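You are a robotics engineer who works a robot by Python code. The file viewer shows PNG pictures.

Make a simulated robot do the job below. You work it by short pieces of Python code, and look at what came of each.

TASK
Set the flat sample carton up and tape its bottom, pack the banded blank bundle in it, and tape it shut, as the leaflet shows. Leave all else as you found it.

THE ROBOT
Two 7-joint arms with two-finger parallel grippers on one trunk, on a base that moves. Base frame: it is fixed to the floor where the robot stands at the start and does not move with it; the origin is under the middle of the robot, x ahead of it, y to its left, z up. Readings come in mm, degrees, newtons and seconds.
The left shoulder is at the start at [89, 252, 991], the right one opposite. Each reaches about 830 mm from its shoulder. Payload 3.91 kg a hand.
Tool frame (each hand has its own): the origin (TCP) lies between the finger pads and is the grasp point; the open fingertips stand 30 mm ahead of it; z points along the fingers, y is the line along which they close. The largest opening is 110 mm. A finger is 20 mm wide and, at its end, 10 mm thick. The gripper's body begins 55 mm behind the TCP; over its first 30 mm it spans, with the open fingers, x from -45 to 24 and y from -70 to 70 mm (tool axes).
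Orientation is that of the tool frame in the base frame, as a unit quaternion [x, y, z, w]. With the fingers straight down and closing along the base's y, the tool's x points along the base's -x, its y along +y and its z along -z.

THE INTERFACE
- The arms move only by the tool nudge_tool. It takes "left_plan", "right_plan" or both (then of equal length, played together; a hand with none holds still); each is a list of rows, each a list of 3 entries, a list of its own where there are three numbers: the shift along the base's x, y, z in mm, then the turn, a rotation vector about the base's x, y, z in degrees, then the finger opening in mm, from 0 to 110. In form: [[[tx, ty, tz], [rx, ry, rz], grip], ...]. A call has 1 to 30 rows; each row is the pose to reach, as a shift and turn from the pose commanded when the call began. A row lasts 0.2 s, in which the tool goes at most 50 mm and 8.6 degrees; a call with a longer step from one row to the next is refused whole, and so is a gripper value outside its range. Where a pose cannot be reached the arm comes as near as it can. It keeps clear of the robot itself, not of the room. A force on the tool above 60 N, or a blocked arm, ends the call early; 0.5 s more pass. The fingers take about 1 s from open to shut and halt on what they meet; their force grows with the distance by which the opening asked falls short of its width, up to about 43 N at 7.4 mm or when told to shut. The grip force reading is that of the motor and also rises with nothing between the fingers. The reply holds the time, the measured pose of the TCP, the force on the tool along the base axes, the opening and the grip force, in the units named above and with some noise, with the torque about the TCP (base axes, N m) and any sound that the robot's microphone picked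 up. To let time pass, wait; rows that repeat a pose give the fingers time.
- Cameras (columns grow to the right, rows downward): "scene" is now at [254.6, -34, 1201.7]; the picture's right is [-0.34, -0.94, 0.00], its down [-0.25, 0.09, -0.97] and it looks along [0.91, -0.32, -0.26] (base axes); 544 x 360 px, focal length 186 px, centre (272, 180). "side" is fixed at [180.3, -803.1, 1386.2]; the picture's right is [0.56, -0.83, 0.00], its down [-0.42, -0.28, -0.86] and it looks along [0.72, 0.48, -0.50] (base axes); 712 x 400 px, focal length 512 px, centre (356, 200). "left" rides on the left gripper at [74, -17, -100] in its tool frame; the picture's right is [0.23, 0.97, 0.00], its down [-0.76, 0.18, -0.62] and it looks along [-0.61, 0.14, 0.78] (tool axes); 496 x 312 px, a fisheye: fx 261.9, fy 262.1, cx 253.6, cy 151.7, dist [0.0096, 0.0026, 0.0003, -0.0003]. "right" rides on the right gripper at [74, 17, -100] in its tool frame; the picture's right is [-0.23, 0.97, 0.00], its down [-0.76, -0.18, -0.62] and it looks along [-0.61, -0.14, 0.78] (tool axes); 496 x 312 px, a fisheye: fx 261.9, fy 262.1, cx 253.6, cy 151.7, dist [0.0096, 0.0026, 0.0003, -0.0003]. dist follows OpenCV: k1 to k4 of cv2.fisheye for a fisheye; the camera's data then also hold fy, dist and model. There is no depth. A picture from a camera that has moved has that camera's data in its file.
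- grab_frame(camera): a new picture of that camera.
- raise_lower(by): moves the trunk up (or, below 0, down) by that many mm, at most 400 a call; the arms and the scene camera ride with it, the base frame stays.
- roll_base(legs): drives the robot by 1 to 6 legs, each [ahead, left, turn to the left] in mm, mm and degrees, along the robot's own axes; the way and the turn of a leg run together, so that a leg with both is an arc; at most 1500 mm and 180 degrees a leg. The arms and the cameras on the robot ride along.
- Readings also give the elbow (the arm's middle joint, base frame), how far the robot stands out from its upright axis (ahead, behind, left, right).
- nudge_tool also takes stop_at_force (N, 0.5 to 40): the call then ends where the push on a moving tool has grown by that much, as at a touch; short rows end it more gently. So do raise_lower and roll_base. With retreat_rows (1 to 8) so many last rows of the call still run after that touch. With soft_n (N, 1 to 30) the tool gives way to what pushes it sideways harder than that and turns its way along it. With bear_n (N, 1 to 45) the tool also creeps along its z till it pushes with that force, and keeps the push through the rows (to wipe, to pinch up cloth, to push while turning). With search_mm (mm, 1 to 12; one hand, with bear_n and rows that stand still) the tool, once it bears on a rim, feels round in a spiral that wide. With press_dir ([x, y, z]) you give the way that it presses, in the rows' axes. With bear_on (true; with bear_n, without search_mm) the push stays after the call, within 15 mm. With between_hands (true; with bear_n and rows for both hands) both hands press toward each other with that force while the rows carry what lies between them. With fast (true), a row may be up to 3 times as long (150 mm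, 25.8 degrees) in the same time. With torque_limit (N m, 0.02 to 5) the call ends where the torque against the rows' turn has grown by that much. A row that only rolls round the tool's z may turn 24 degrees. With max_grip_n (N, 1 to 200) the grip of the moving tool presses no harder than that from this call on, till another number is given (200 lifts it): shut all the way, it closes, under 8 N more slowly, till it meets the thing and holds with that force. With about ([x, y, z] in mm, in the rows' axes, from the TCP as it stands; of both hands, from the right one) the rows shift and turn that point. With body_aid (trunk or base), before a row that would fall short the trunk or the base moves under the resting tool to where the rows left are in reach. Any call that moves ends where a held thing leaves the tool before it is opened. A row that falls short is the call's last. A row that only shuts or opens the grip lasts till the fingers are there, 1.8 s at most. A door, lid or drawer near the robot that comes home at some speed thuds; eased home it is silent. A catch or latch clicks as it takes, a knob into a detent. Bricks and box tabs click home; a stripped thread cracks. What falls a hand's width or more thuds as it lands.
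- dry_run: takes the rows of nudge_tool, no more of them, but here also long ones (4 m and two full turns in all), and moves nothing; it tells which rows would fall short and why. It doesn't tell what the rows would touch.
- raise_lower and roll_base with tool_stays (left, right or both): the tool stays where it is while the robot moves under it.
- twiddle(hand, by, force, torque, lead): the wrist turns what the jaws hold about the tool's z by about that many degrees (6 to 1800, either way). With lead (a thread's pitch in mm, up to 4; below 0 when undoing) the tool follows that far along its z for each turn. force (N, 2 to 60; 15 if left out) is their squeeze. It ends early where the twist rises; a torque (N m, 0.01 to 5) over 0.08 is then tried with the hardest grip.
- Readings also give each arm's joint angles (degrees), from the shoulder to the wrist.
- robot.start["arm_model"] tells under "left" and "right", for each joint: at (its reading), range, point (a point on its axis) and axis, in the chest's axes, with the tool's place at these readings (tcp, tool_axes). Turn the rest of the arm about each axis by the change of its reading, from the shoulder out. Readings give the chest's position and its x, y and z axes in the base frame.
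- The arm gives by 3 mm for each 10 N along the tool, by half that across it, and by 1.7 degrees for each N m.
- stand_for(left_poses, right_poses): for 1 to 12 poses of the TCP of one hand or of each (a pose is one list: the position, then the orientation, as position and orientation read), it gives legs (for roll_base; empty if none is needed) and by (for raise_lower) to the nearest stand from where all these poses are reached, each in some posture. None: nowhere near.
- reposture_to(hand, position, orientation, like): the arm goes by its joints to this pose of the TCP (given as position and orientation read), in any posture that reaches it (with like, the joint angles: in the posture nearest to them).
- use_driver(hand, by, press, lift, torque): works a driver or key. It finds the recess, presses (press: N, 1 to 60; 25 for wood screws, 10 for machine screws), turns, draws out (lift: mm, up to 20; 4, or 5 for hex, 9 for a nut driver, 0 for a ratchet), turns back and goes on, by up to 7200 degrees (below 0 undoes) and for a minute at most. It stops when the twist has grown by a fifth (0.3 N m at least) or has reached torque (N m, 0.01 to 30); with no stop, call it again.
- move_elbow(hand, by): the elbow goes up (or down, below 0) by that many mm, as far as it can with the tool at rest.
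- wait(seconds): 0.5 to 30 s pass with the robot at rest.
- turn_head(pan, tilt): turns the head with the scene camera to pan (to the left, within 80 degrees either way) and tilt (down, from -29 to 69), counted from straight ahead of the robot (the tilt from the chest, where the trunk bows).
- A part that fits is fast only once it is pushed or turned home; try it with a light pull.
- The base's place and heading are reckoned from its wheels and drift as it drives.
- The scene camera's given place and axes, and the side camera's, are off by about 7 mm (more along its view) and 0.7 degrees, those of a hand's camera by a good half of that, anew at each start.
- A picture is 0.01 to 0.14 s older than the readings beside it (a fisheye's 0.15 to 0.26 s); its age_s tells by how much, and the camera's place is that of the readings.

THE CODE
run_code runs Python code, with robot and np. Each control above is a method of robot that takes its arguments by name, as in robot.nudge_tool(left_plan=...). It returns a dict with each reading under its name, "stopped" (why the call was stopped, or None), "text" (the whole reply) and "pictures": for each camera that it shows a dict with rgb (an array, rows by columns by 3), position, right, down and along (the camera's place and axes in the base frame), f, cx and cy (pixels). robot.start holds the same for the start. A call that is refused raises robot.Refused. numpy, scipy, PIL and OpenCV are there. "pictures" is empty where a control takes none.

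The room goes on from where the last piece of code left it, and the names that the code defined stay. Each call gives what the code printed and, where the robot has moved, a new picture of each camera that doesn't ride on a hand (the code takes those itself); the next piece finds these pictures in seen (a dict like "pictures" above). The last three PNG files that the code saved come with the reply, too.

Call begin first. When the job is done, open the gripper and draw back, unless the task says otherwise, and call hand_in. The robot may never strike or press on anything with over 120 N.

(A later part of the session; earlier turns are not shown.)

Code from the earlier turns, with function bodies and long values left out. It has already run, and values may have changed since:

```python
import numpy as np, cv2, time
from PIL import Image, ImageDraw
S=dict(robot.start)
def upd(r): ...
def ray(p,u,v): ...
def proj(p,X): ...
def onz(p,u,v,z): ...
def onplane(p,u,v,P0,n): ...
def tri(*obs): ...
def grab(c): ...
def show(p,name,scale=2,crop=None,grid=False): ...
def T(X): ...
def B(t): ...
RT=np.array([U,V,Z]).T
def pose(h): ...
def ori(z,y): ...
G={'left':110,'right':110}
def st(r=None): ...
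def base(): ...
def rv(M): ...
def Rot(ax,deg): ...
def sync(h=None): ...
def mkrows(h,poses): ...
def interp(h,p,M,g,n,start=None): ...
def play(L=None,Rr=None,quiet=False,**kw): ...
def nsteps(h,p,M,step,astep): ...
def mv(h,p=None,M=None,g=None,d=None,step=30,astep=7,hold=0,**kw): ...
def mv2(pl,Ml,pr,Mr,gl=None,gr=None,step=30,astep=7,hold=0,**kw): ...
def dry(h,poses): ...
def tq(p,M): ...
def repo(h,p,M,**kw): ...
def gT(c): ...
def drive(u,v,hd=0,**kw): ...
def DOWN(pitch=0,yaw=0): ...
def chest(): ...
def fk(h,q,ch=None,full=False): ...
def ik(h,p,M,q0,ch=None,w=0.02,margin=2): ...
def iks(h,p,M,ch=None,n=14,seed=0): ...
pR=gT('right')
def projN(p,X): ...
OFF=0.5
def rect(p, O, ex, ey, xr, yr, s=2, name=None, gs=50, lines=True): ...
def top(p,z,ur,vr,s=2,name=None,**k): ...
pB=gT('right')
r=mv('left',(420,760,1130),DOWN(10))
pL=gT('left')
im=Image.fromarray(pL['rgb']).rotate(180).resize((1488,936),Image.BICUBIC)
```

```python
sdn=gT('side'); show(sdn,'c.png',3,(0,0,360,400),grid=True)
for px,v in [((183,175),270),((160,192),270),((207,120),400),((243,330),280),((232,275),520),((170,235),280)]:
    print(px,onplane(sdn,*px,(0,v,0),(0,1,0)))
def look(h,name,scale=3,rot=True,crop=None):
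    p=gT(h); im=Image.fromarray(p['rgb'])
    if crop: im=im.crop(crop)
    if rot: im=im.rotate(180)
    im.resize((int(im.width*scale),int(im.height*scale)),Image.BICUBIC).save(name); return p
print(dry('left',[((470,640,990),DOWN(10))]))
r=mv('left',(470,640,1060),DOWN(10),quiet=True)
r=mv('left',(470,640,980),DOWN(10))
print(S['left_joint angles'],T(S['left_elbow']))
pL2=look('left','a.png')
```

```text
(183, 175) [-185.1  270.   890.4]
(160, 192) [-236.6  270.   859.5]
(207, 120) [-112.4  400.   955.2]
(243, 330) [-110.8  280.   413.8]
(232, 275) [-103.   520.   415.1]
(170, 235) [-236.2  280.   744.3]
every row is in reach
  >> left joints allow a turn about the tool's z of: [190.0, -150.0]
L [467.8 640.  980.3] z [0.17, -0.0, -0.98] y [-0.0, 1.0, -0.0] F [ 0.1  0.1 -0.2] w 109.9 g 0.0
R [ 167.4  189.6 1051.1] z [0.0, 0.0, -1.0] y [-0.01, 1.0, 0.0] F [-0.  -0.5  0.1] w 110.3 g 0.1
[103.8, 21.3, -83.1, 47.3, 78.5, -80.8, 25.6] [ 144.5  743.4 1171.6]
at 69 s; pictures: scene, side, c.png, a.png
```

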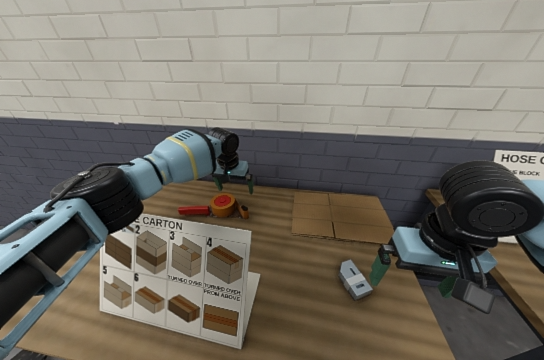

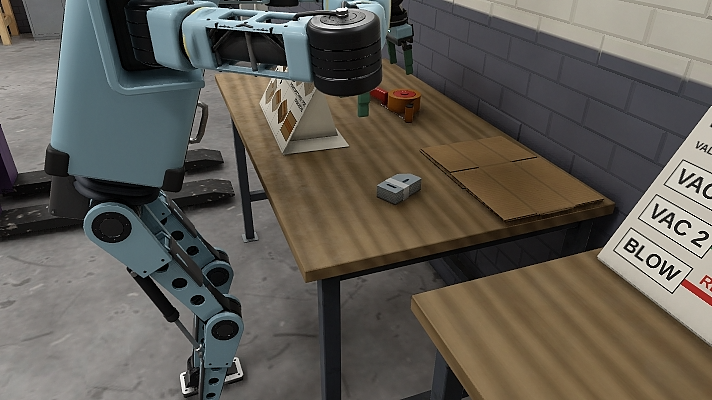

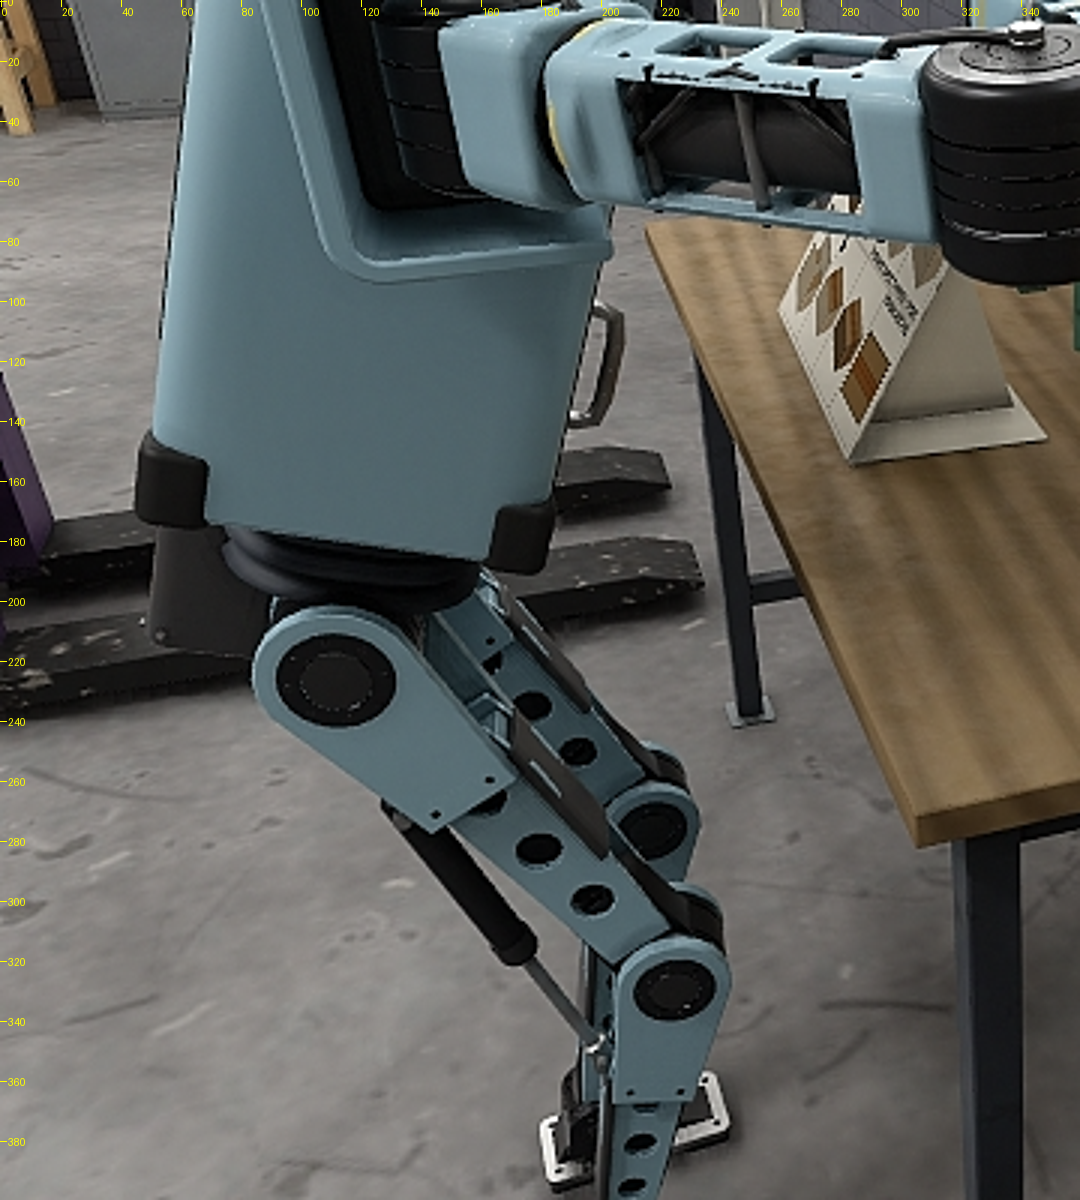

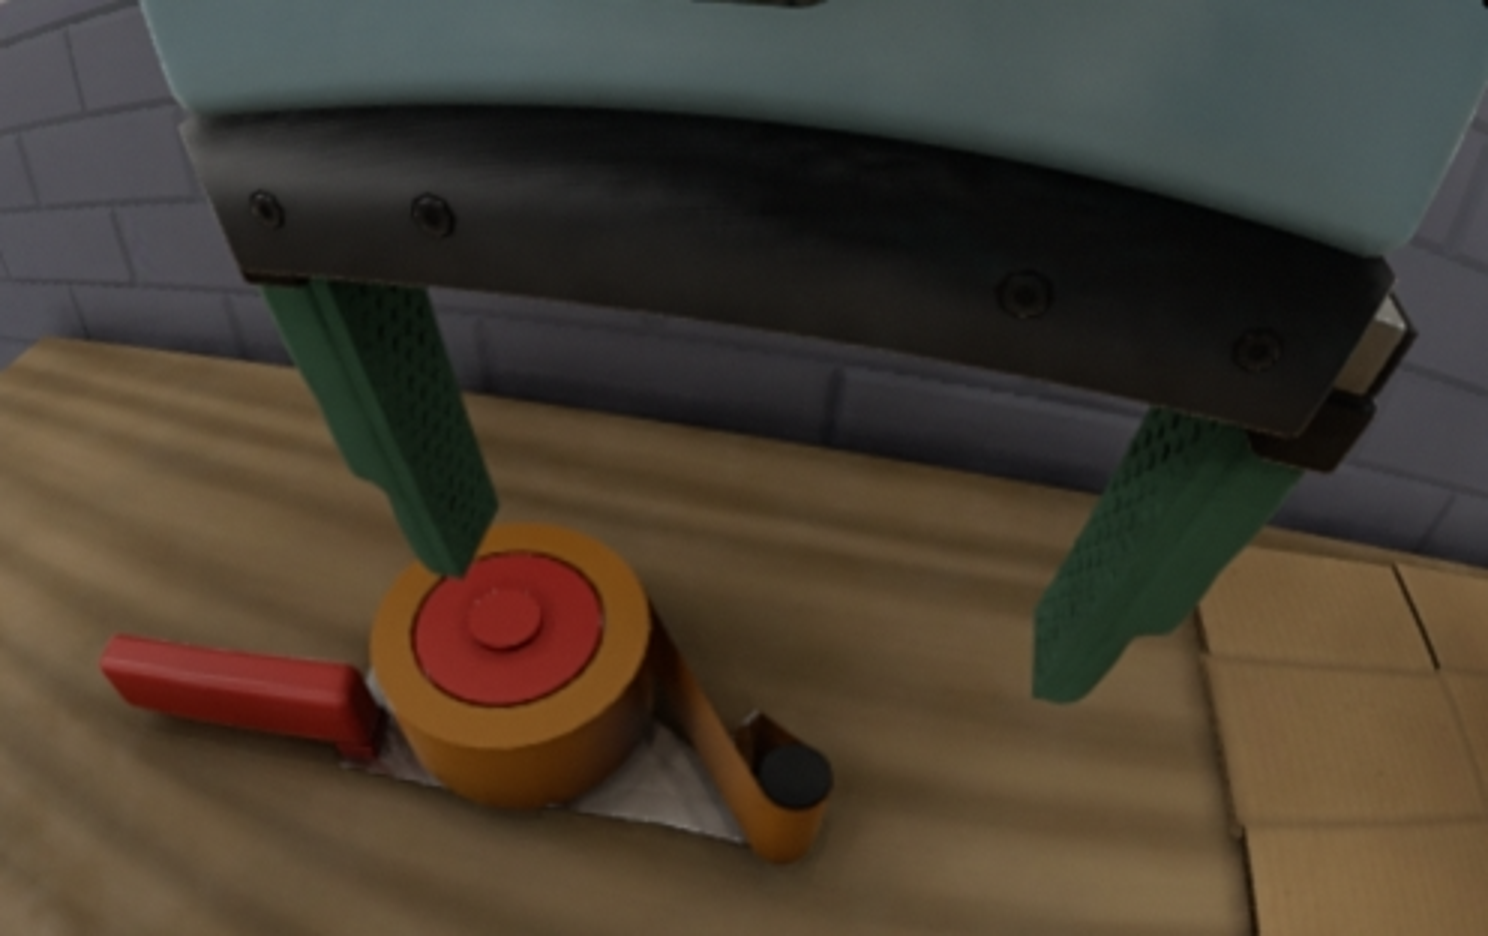

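```python
r=mv('left',(440,600,1060),DOWN(10),quiet=True)
r=drive(-135,340)
print(dry('left',[((520,620,900),DOWN(-10,40))]))
r=mv('left',(520,620,980),DOWN(-5,40),quiet=True)
r=mv('left',(530,620,910),DOWN(-10,40))
print(S['left_joint angles'],T(S['left_elbow']))
pL3=look('left','a.png')
print(dry('left',[((560,570,870),DOWN(0,90))]))
r=mv('left',(560,560,910),DOWN(0,90),quiet=True)
r=mv('left',(545,560,850),DOWN(0,90))
print(S['left_joint angles'],T(S['left_elbow']))
pL4=look('left','b.png')
```

```text
base [-140.3  342.3   -0.1] None
left hand would fall short: row 1 (row 1: the arm is stretched; short by 19.0 mm and 5.0 degrees; the last pose is in reach with the trunk moved by -50.0 mm; with body_aid the robot looks for a place from which the rows are in reach)
  off left [-6.  -0.3 40.2] 2.9
  >> left hand out of reach, approached as far as the arm can: row 2 (row 2: the arm is stretched; short by 18.0 mm and 1.0 degrees)
  >> left joints allow a turn about the tool's z of: [210.0, -130.0]
L [524.  619.7 950.2] z [-0.1, -0.08, -0.99] y [-0.64, 0.76, 0.0] F [0.5 0.4 0.1] w 109.9 g 0.1
R [ 243.8  129.7 1051.6] z [0.0, 0.0, -1.0] y [0.0, 1.0, 0.0] F [-0.2  0.3  0.4] w 110.3 g 0.0
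[102.8, 8.6, -77.7, 9.9, 82.4, -91.0, 41.2] [ 236.7  612.4 1167.6]
left hand would fall short: row 1 (row 1: the arm is stretched; short by 85.0 mm and 42.0 degrees; the last pose is in reach with the trunk moved by -50.0 mm; with body_aid the robot looks for a place from which the rows are in reach)
  off left [-30.5  45.2  29.9] 37.8
  off left [-13.2  33.2  69.8] 28.4
  >> left hand out of reach, approached as far as the arm can: row 2 (row 2: the arm is stretched; short by 9.0 mm and 3.0 degrees)
  >> left joints allow a turn about the tool's z of: [240.0, -110.0]
L [531.8 593.2 919.8] z [-0.04, -0.05, -1.0] y [-0.88, 0.47, 0.01] F [0.3 0.3 0.8] w 109.9 g 0.1
R [ 243.8  129.1 1051.6] z [0.0, 0.0, -1.0] y [0.0, 1.0, 0.0] F [-0.7 -0.   0.4] w 110.3 g 0.1
[100.8, 4.4, -81.7, 6.8, 84.5, -84.7, 63.9] [ 235.5  588.6 1154.2]
at 77 s; pictures: scene, side, a.png, b.png
```

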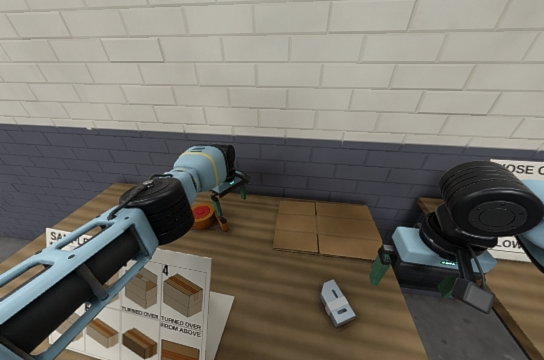

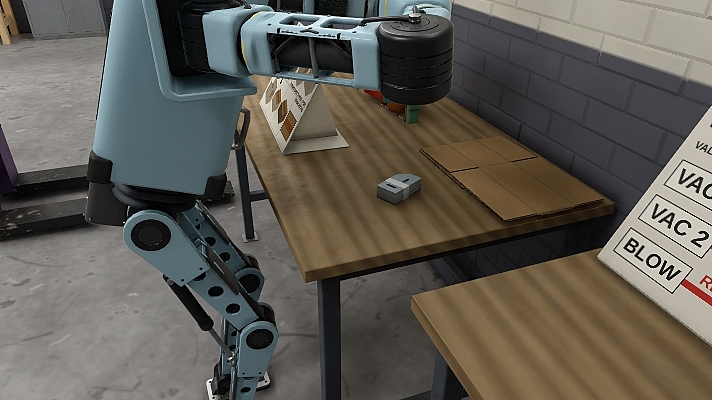

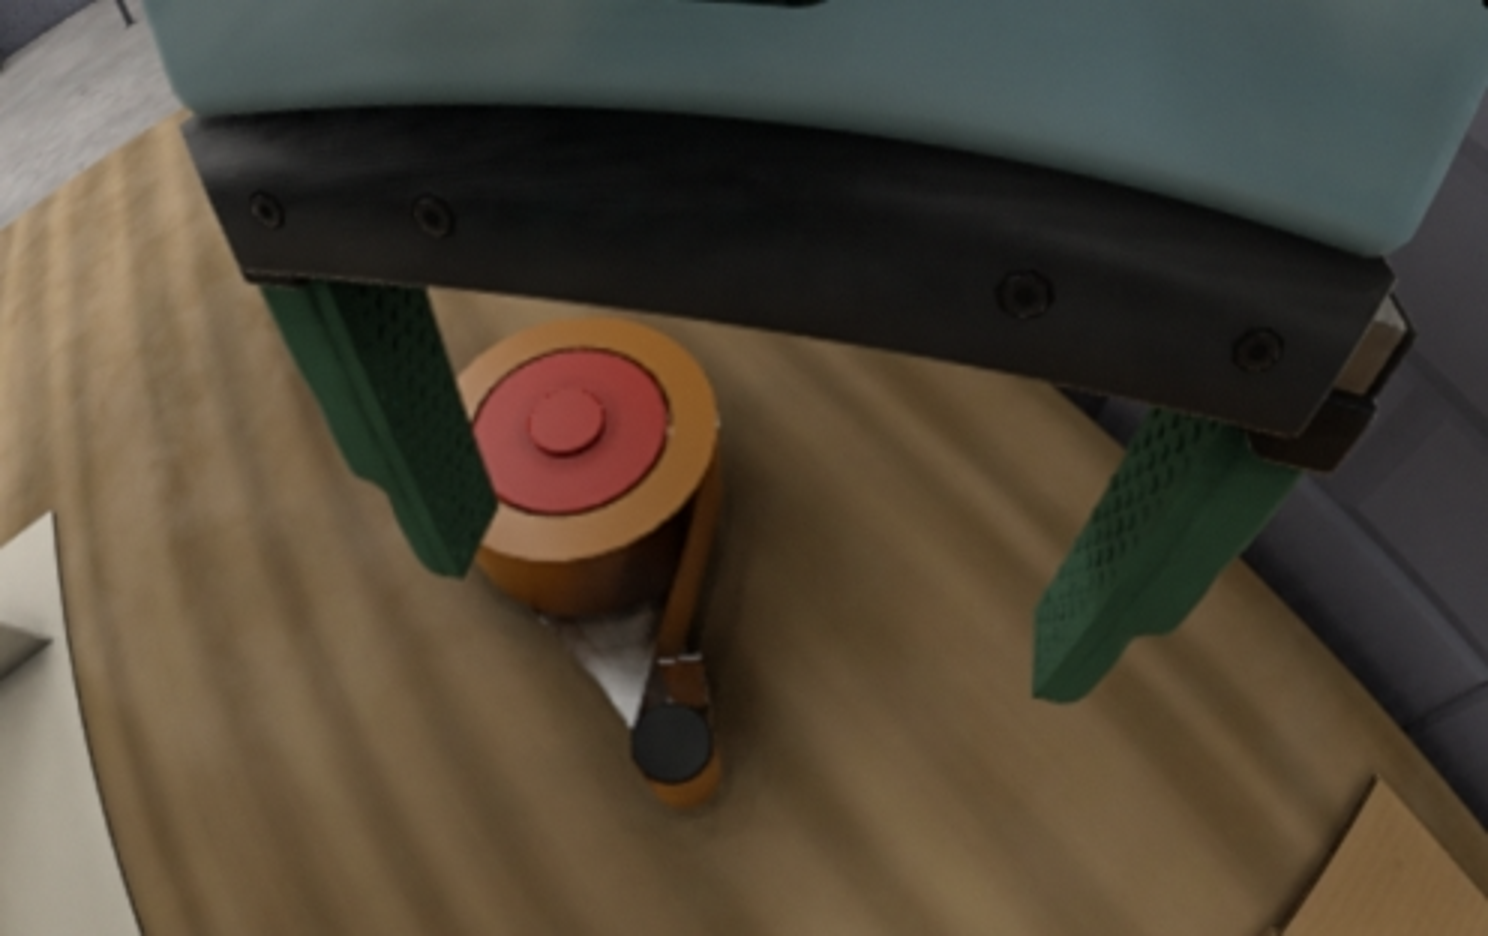

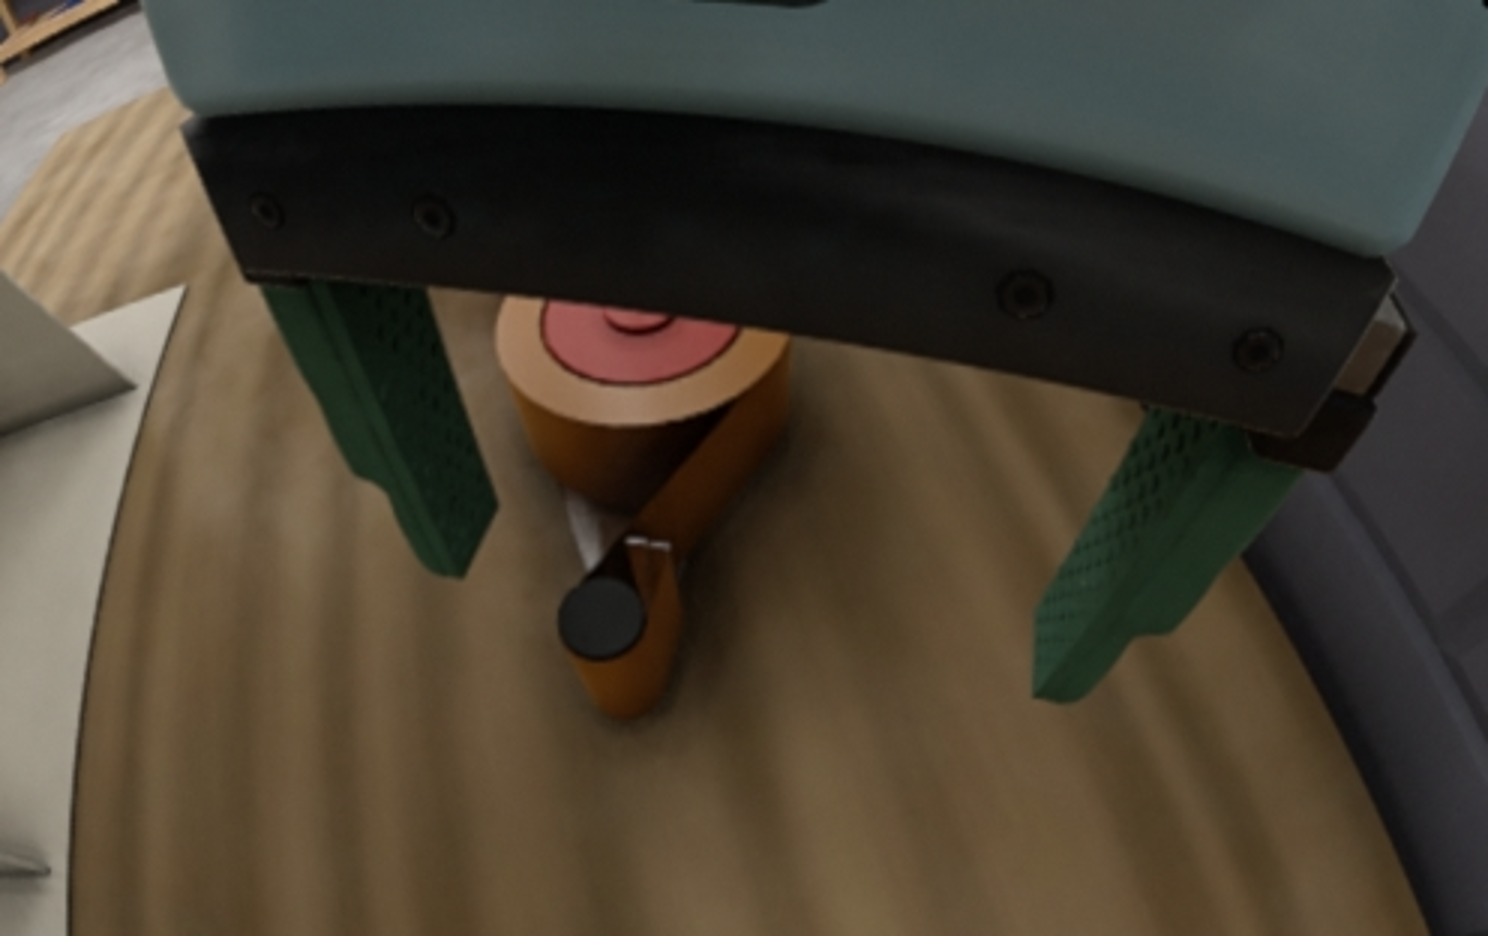

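```python
r=mv('left',(450,590,1020),DOWN(0,20))
def un(x,y,s=3): return (496-x/s, 312-y/s)
print('roller top',tri((pL2,*un(796,776)),(pL3,*un(671,743)),(pL4,*un(602,617))))
print('knob',tri((pL2,*un(504,617)),(pL3,*un(566,421))))
print('blade out',tri((pL2,*un(757,712)),(pL3,*un(701,657)),(pL4,*un(670,547))))
print('blade in',tri((pL3,*un(660,660)),(pL4,*un(626,540))))
ims=[top(p,833,(470,610),(590,790),4,gs=10,lines=False) for p in (pL2,pL3,pL4,pL)]
W=Image.new('RGB',(1600,1120))
for i,im in enumerate(ims): W.paste(im,((i%2)*800,(i//2)*560))
W.save('a.png')
```

```text
off left [-0.1  1.9 -4.4] 0.4
  >> left joints allow a turn about the tool's z of: [230.0, -110.0]
L [ 449.9  591.9 1015.6] z [-0.0, -0.0, -1.0] y [-0.34, 0.94, -0.0] F [-0.5  0.1  0.5] w 109.9 g 0.1
R [ 244.   129.4 1051.3] z [0.0, 0.0, -1.0] y [0.0, 1.0, 0.0] F [ 0.6 -0.1 -0.2] w 110.3 g 0.2
roller top (array([501. , 619.8, 835.6]), [2.2, 0.5, 1.8])
knob (array([535.1, 734.9, 836.9]), [0.7, 0.7])
blade out (array([523.6, 636.9, 833.6]), [2.1, 0.3, 1.8])
blade in (array([513.2, 643.4, 834.9]), [0.1, 0.1])
at 79 s; pictures: scene, side, a.png
```

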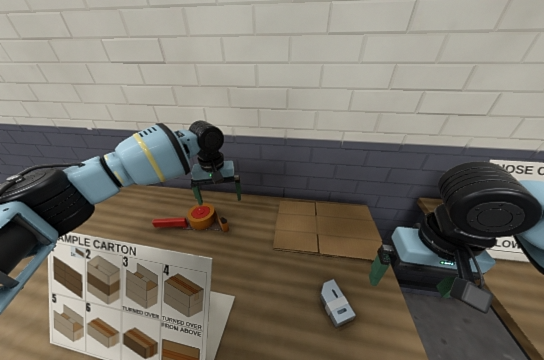

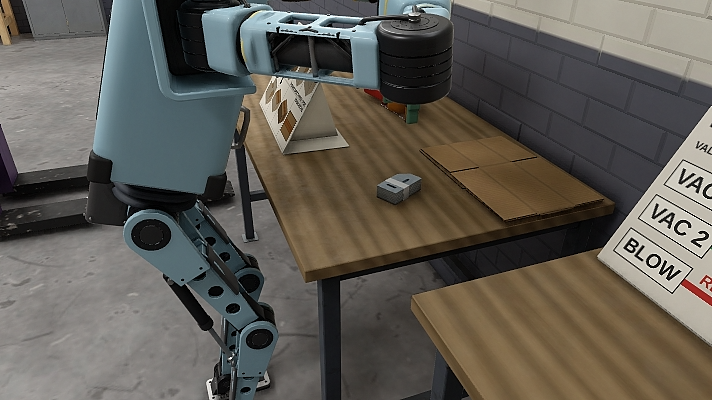

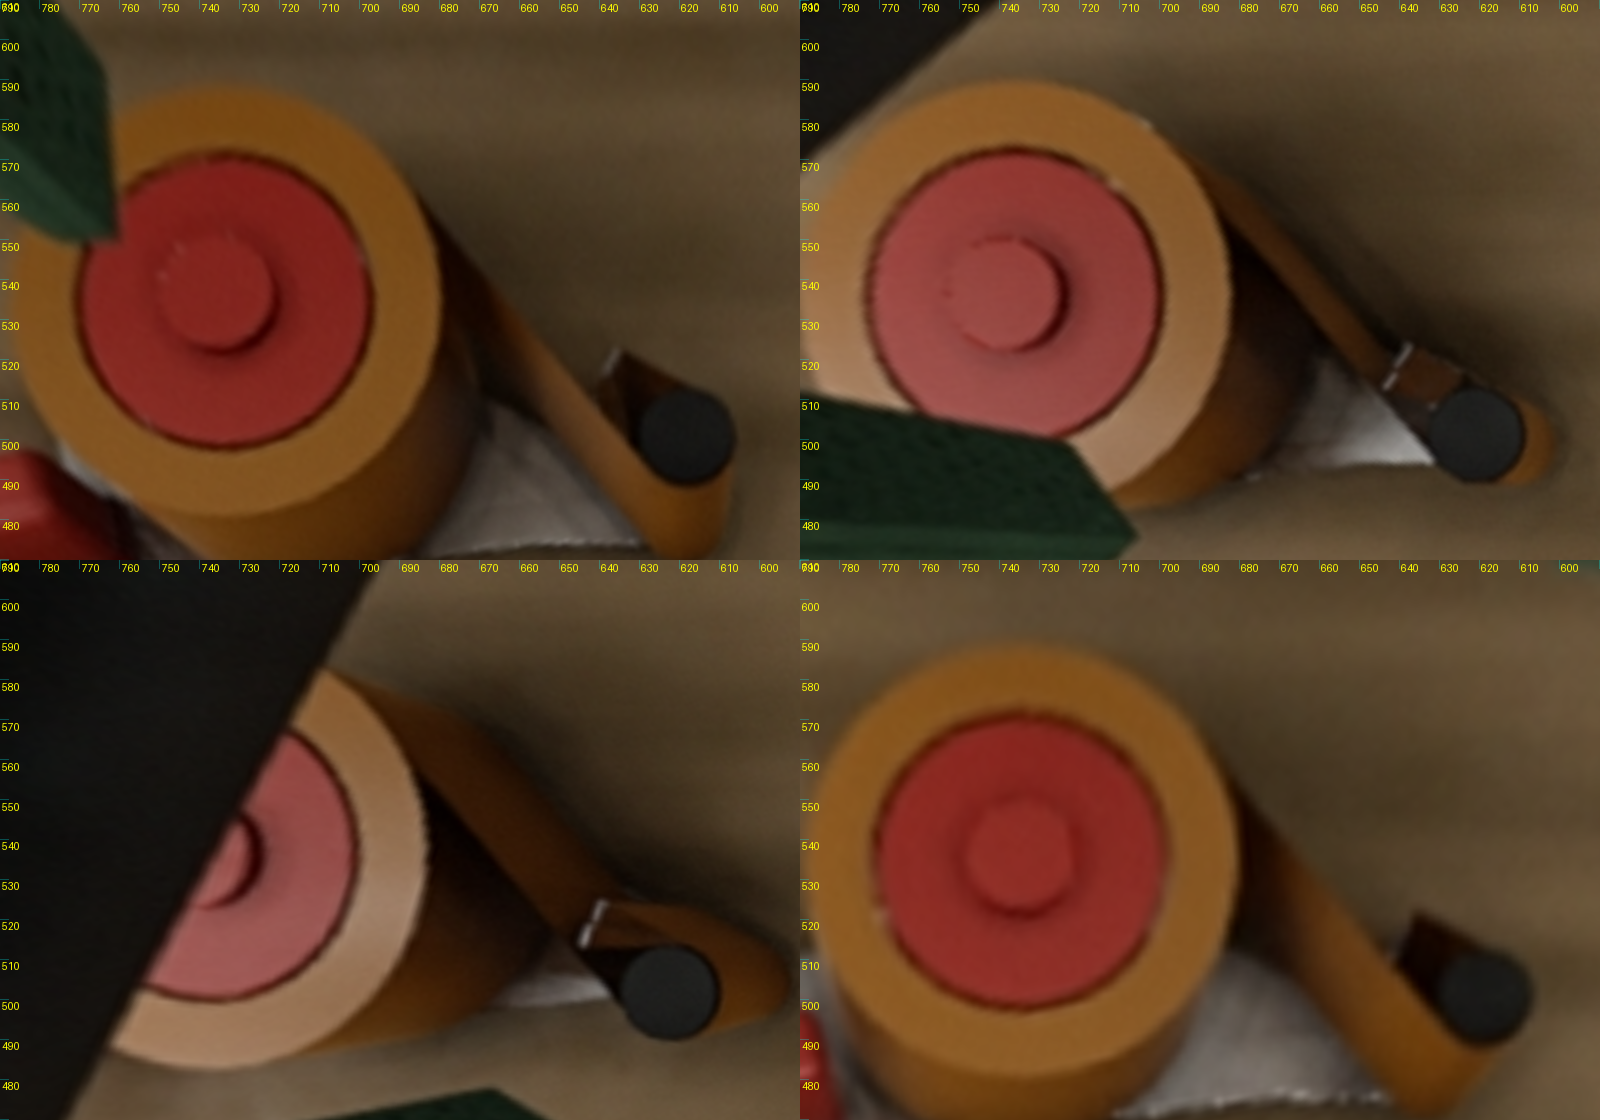

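```python
_play=play
class Abort(Exception): pass
def play(L=None,Rr=None,quiet=False,check=True,**kw):
    if check:
        for h,x in(('left',L),('right',Rr)):
            if x:
                k=max(1,int(np.ceil(len(x)/29))); xs=x[k-1::k]+([x[-1]] if len(x)%k else [])
                t=robot.dry_run(**{h+'_plan':mkrows(h,xs)})['text']
                if 'every row is in reach' not in t: raise Abort(t)
    return _play(L,Rr,quiet,**kw)
def st(r=None):
    if r is not None and r.get('stopped'): print('STOPPED:',r['stopped'][:110])
    if r is not None:
        for l in r['text'].split('\n'):
            k=l.split(':')[0]
            if k not in robot.start and not l.startswith('at ') and 'joints allow' not in l and not l.startswith('stopped in'): print('  >>',l)
    for h in('left','right'):
        p,M=pose(h)
        print(h[0].upper(),p,'z',np.round(M[:,2],2).tolist(),'y',np.round(M[:,1],2).tolist(),'F',RT.T@np.array(S[h+'_wrist_force']),'w',S[h+'_width'],'g',S[h+'_grip_force'])
def jj(): print('qL',S['left_joint angles'],T(S['left_elbow']),'qR',S['right_joint angles'],T(S['right_elbow']))
r=mv2((330,560,1100),DOWN(10),(200,0,1060),DOWN(10),quiet=True)
r=drive(-160,230)
r=mv('left',(260,220,960),DOWN(0,28)); jj()
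pb=gT('left')
ims=[top(pb,z,(180,380),(110,310),3,gs=20,lines=False) for z in (780,812)]
W=Image.new('RGB',(1200,600))
for i,im in enumerate(ims): W.paste(im,(i*600,0))
W.save('a.png')
```

```text
base [-151.8  269.6   -0.1] stopped in leg 1: the robot was blocked (the scanner: something stands in the base's way); the commanded pose is now the measured one
  >> stops so far: 1
L [259.9 219.8 959.2] z [-0.0, 0.0, -1.0] y [-0.47, 0.88, 0.0] F [-0.4 -0.7  0.4] w 109.9 g 0.0
R [ 184.9  -69.2 1059.8] z [0.18, -0.0, -0.98] y [-0.0, 1.0, -0.0] F [ 0.1  0.2 -0.1] w 110.3 g 0.1
qL [98.6, 5.8, -86.9, 94.2, 79.5, -92.9, 115.8] [ 218.   525.4 1140.5] qR [108.5, 82.6, -78.8, 139.5, 89.2, -91.4, 56.7] [ -35.1 -308.1 1205.6]
at 87 s; pictures: scene, side, a.png
```

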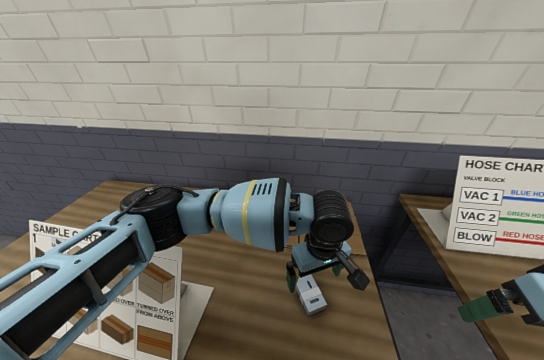

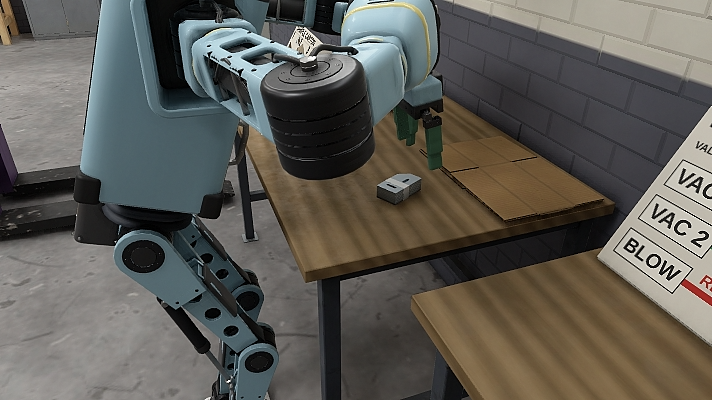

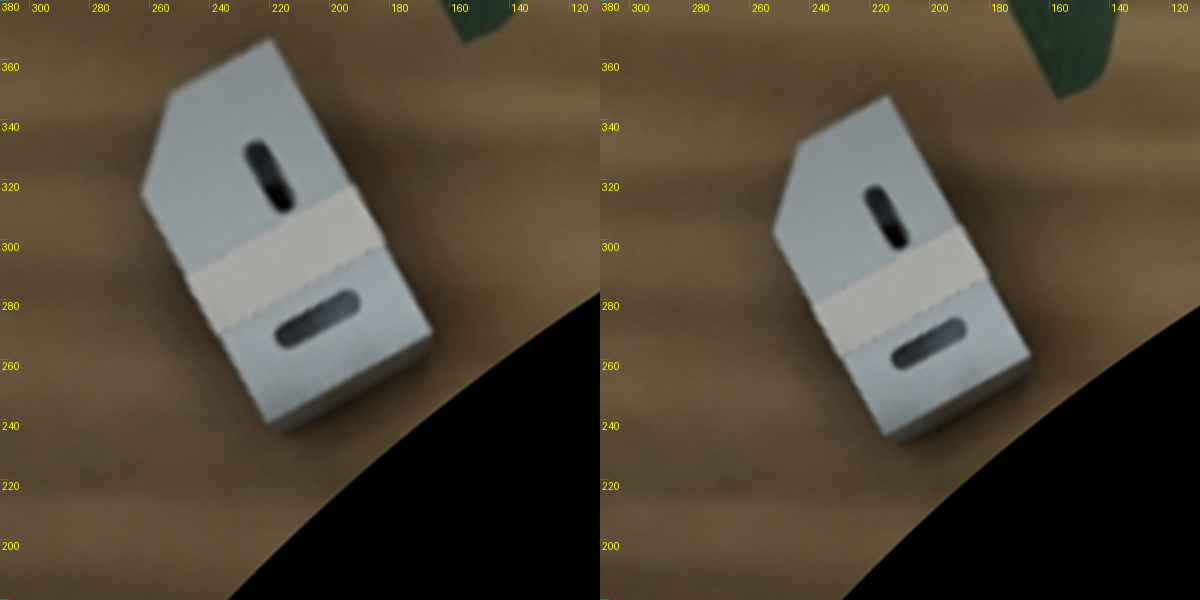

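```python
r=mv('left',(200,330,1060),DOWN(0,10),quiet=True); jj()
r=mv('left',(40,520,1080),DOWN(0,0),quiet=True); jj()
r=mv('right',(285,211,920),DOWN(0,28.5),g=90,quiet=True); jj()
pb=gT('right'); top(pb,810,(200,380),(120,300),3,'a.png',gs=20,lines=False)
```

```text
qL [107.7, 25.0, -79.2, 121.5, 93.7, -99.2, 106.9] [ 206.5  636.6 1199.9] qR [108.6, 82.6, -78.8, 139.5, 89.3, -91.4, 56.7] [ -35.1 -308.1 1205.6]
Traceback (most recent call last):
  File "code18", line 3, in <module>
    r=mv('left',(40,520,1080),DOWN(0,0),quiet=True); jj()
  File "code6", line 41, in mv
    return play(**{('L' if h=='left' else 'Rr'):x},**kw)
  File "code17", line 10, in play
    if 'every row is in reach' not in t: raise Abort(t)
                                         ^^^^^^^^^^^^^^
Abort: left hand would fall short: row 5, 6, 7, 8, 9 (row 5: joint 4 at its end (1 is at the shoulder); short by 13.0 mm and 1.0 degrees; the last pose is in reach with the trunk moved by -200.0 mm; with body_aid the robot looks for a place from which the rows are in reach)
at 89 s; pictures: scene, side
```

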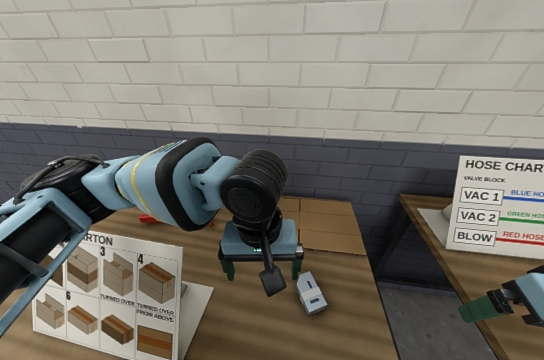

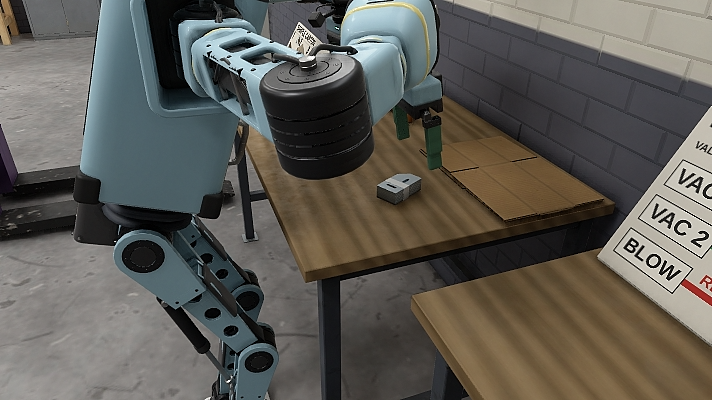

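```python
r=mv('left',(250,560,1170),DOWN(20,0),quiet=True); jj()
r=mv('right',(270,203,920),DOWN(0,28.5),g=90,quiet=True); jj()
pb=gT('right'); top(pb,810,(200,380),(120,300),3,'a.png',gs=20,lines=False)
```

```text
qL [117.6, 65.7, -69.9, 128.6, 92.5, -100.3, 62.6] [  49.7  811.1 1238.6] qR [108.1, 82.5, -79.2, 139.4, 88.8, -91.1, 56.7] [ -37.5 -310.4 1206.7]
qL [118.2, 65.3, -69.7, 128.5, 92.7, -100.9, 62.7] [  50.6  815.1 1239.2] qR [96.6, 25.1, -90.9, 106.1, 77.2, -87.1, 52.9] [ 196.8  -99.2 1130.8]
at 94 s; pictures: scene, side, a.png
```

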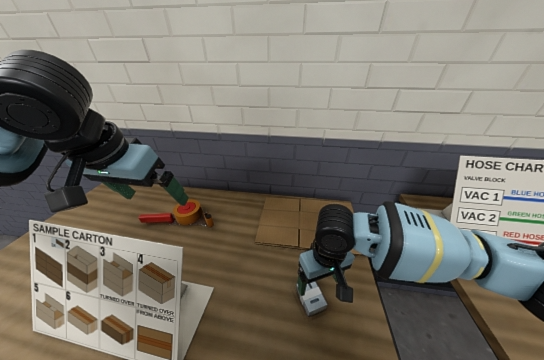

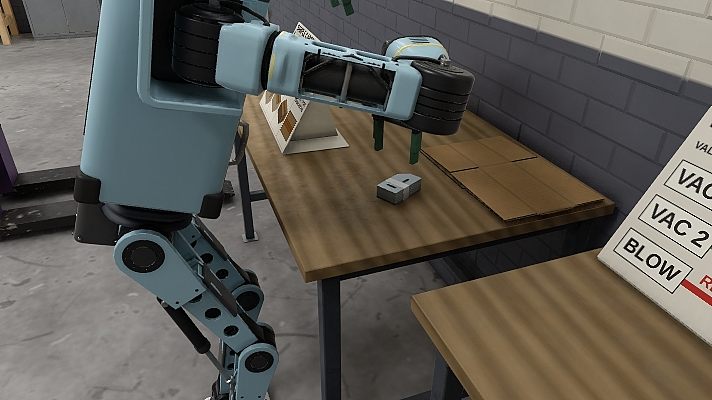

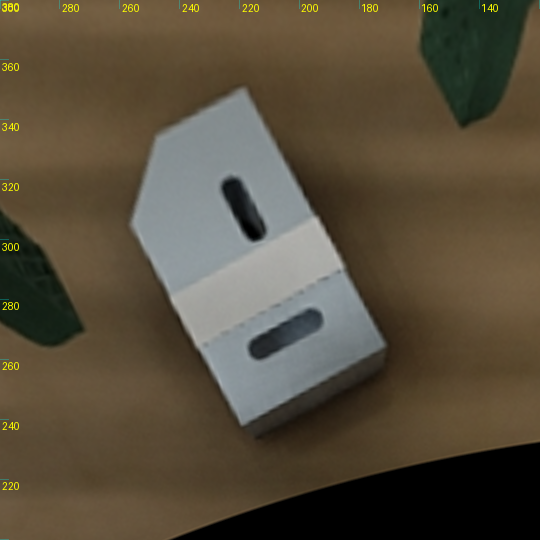

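```python
def grip(h,g,n=3,**kw): return mv(h,g=g,hold=n,check=False,**kw)
r=mv('right',(290,216,860),quiet=True)
r=mv('right',(290,216,815),step=10,stop_at_force=8,quiet=True)
r=grip('right',0)
r=mv('right',d=(0,0,60),step=10,hold=3)
print(dry('right',[((70,190,875),DOWN(0,90))]),dry('right',[((70,190,815),DOWN(0,90))]))
```

```text
STOPPED stopped in row 4 (right hand): the force on the tool changed by as much as was asked; the commanded pose now lies on the row's line, as far along as the tool got
  >> left_mean force: [0.03, 0.03, -0.07]
  >> right_mean force: [-0.06, 0.26, 0.1]
  >> stops so far: 1
L [ 249.9  558.  1168.8] z [0.34, 0.0, -0.94] y [-0.0, 1.0, -0.0] F [ 0.  -0.4  0.4] w 109.9 g 0.0
R [290.6 216.8 843.1] z [-0.0, -0.0, -1.0] y [-0.47, 0.88, -0.0] F [-0.5  0.6  0.1] w 0.0 g 32.8
  >> left_mean force: [-0.13, -0.24, 0.02]
  >> right_mean force: [0.21, -0.28, 0.2]
  >> stops so far: 1
L [ 249.9  558.  1168.7] z [0.34, 0.0, -0.94] y [-0.0, 1.0, -0.0] F [ 0.1 -0.  -0.3] w 109.9 g 0.0
R [290.2 216.3 903.3] z [-0.0, -0.0, -1.0] y [-0.47, 0.88, -0.0] F [ 0.4 -0.1  0.4] w 0.0 g 33.3
every row is in reach every row is in reach
at 100 s; pictures: scene, side
```

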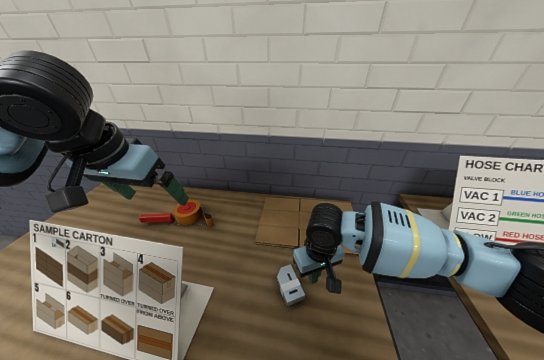

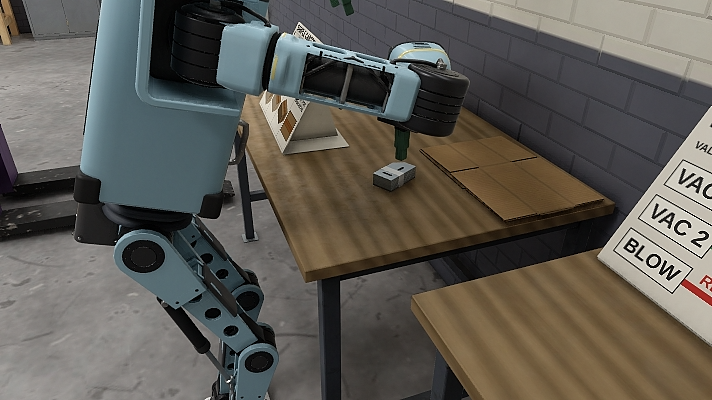

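```python
r=mv('right',(270,230,920),g=90,hold=4,quiet=True)
pb2=gT('right'); s_=gT('scene'); sd_=gT('side')
ims=[top(p,812,(180,400),(140,360),2.5,gs=20,lines=False) for p in (pb2,s_,sd_)]
W=Image.new('RGB',(1650,550))
for i,im in enumerate(ims): W.paste(im,(i*550,0))
W.save('a.png')
show(pb2,'b.png',2); st(); print(G, pb2['position'], pb['position'])
```

```text
L [ 249.8  558.  1168.8] z [0.34, 0.0, -0.94] y [-0.0, 1.0, -0.0] F [ 0.5 -0.2  0.3] w 109.9 g 0.1
R [268.9 229.9 920.4] z [0.0, -0.0, -1.0] y [-0.48, 0.88, -0.0] F [-0.3 -1.  -0.1] w 90.0 g 0.0
{'left': 110, 'right': 90} [ 196.5  209.4 1019.5] [ 199.7  181.4 1018.8]
at 102 s; pictures: scene, side, a.png, b.png
```

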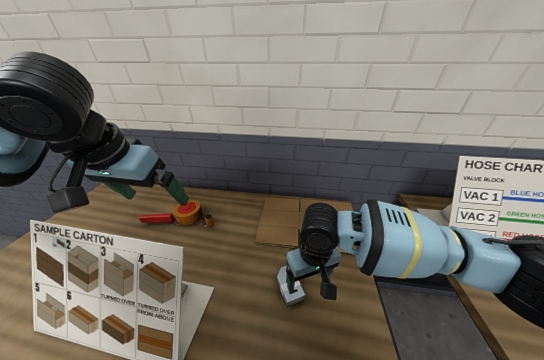

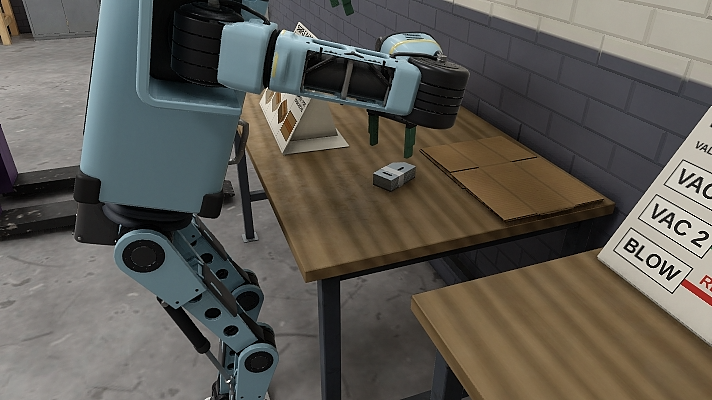

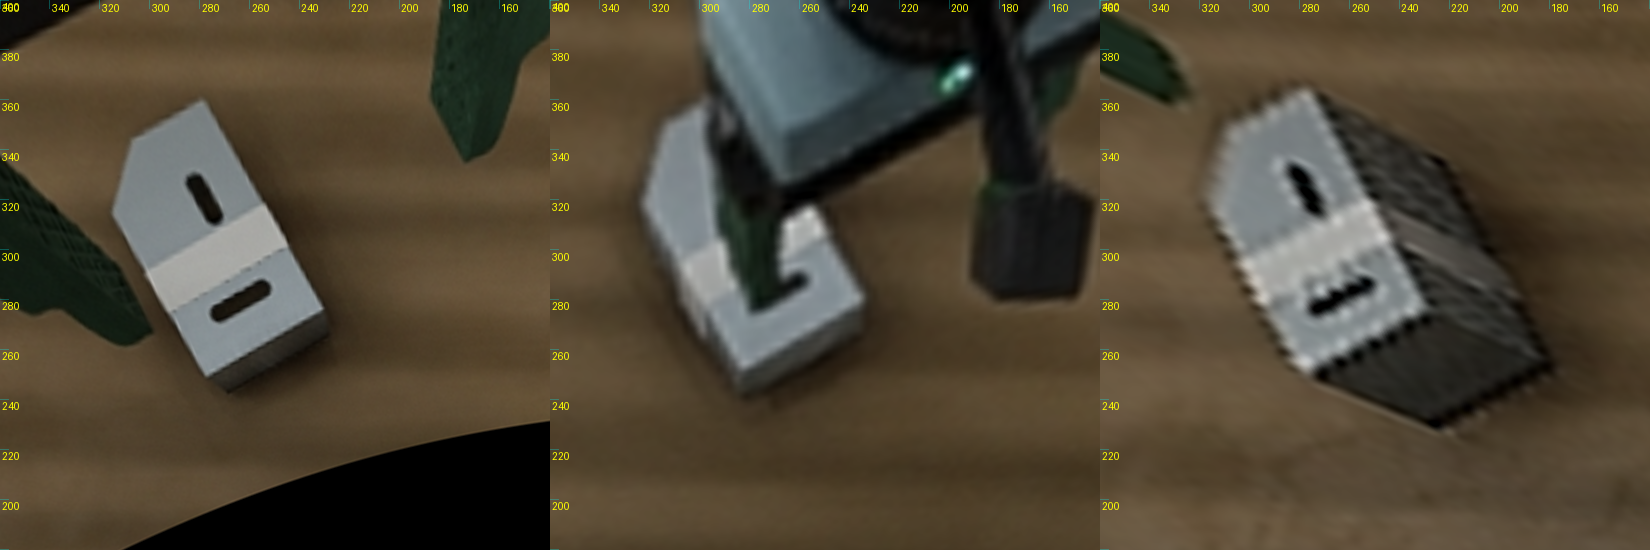

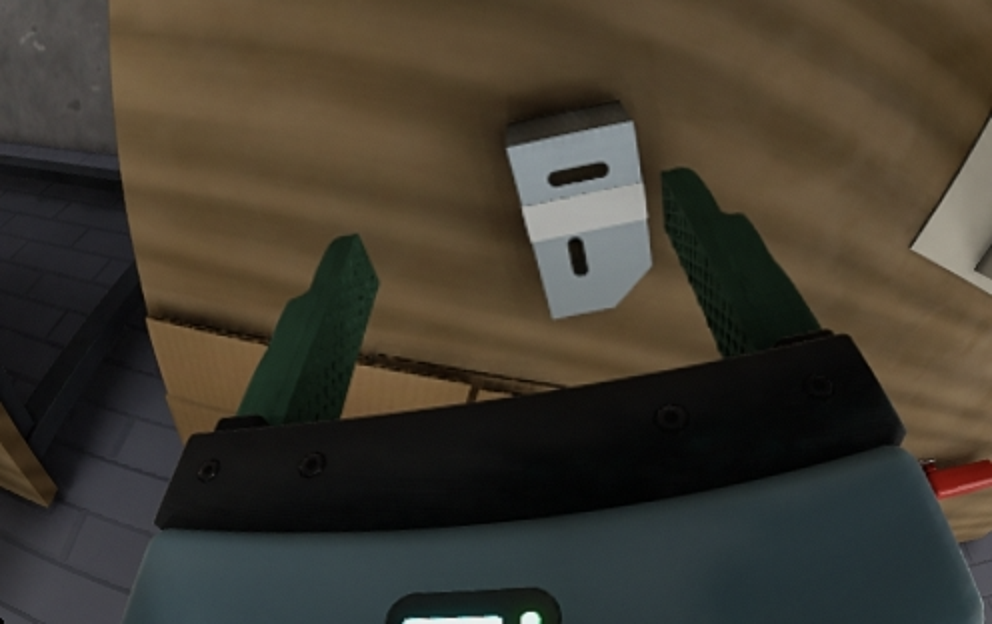

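```python
r=mv('right',(301,276,860),quiet=True,hold=2)
pb2=gT('right'); top(pb2,812,(220,400),(190,370),2.5,'a.png',gs=20,lines=False)
r=mv('right',(301,276,816),step=10,stop_at_force=6,quiet=True)
if not r['stopped']:
    r=grip('right',0,quiet=True)
    r=mv('right',d=(0,0,50),step=10,hold=3)
```

```text
>> left_mean force: [-0.09, 0.2, -0.03]
  >> right_mean force: [-0.1, 0.04, -12.57]
  >> stops so far: 1
L [ 250.5  558.  1168.7] z [0.34, 0.0, -0.94] y [-0.0, 1.0, 0.0] F [ 0.4 -0.6  0. ] w 109.9 g 0.1
R [300.8 275.5 864.8] z [-0.0, -0.0, -1.0] y [-0.48, 0.88, -0.0] F [ -0.4  -0.  -12.8] w 56.4 g 42.7
at 108 s; pictures: scene, side, a.png
```

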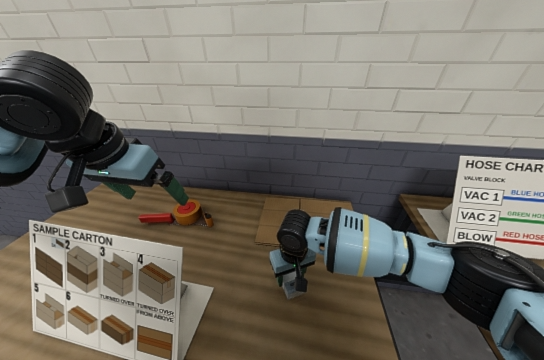

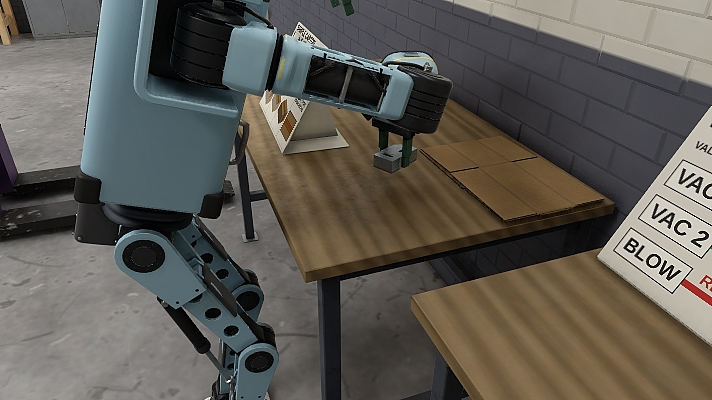

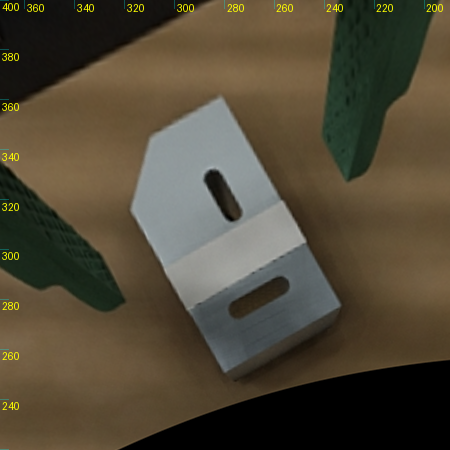

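```python
r=mv('right',(65,250,865),DOWN(0,90),step=20,astep=6,quiet=True); jj()
r=mv('right',(65,250,825),step=10,quiet=True)
r=mv('right',(65,250,810),step=2,stop_at_force=9)
r=grip('right',90,quiet=True)
r=mv('right',d=(0,0,100),quiet=True)
r=mv('right',(380,220,900),DOWN(20,0),g=110); jj()
pc=look('right','a.png')
```

```text
qL [118.2, 65.3, -69.7, 128.5, 92.7, -100.9, 62.7] [  51.7  811.3 1238.5] qR [92.0, 11.8, -107.4, 130.1, 63.6, -85.9, 31.8] [ 202.2  -25.7 1094.5]
STOPPED: stopped in row 8 (right hand): the force on the tool changed by as much as was asked; the commanded pose now l
  >> stops so far: 1
L [ 250.1  557.9 1168.6] z [0.34, 0.0, -0.94] y [-0.0, 1.0, 0.0] F [ 1.   0.6 -0.2] w 109.9 g 0.0
R [ 66.7 248.7 815.1] z [-0.0, -0.01, -1.0] y [-1.0, 0.0, 0.0] F [ -0.4  -0.2 -12. ] w 55.9 g 42.7
  >> stops so far: 1
L [ 250.   558.  1168.7] z [0.34, 0.0, -0.94] y [-0.0, 1.0, -0.0] F [-0.5  0.4 -0.6] w 109.9 g 0.0
R [377.7 221.1 900.2] z [0.34, 0.0, -0.94] y [-0.01, 1.0, -0.0] F [-0.2 -1.3  0. ] w 109.7 g 0.1
qL [118.0, 65.3, -69.8, 128.5, 92.6, -100.8, 62.7] [  48.2  812.7 1236.2] qR [91.8, 19.6, -88.2, 93.0, 53.9, -81.3, 75.3] [ 197.8  -65.1 1103.8]
at 120 s; pictures: scene, side, a.png
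```

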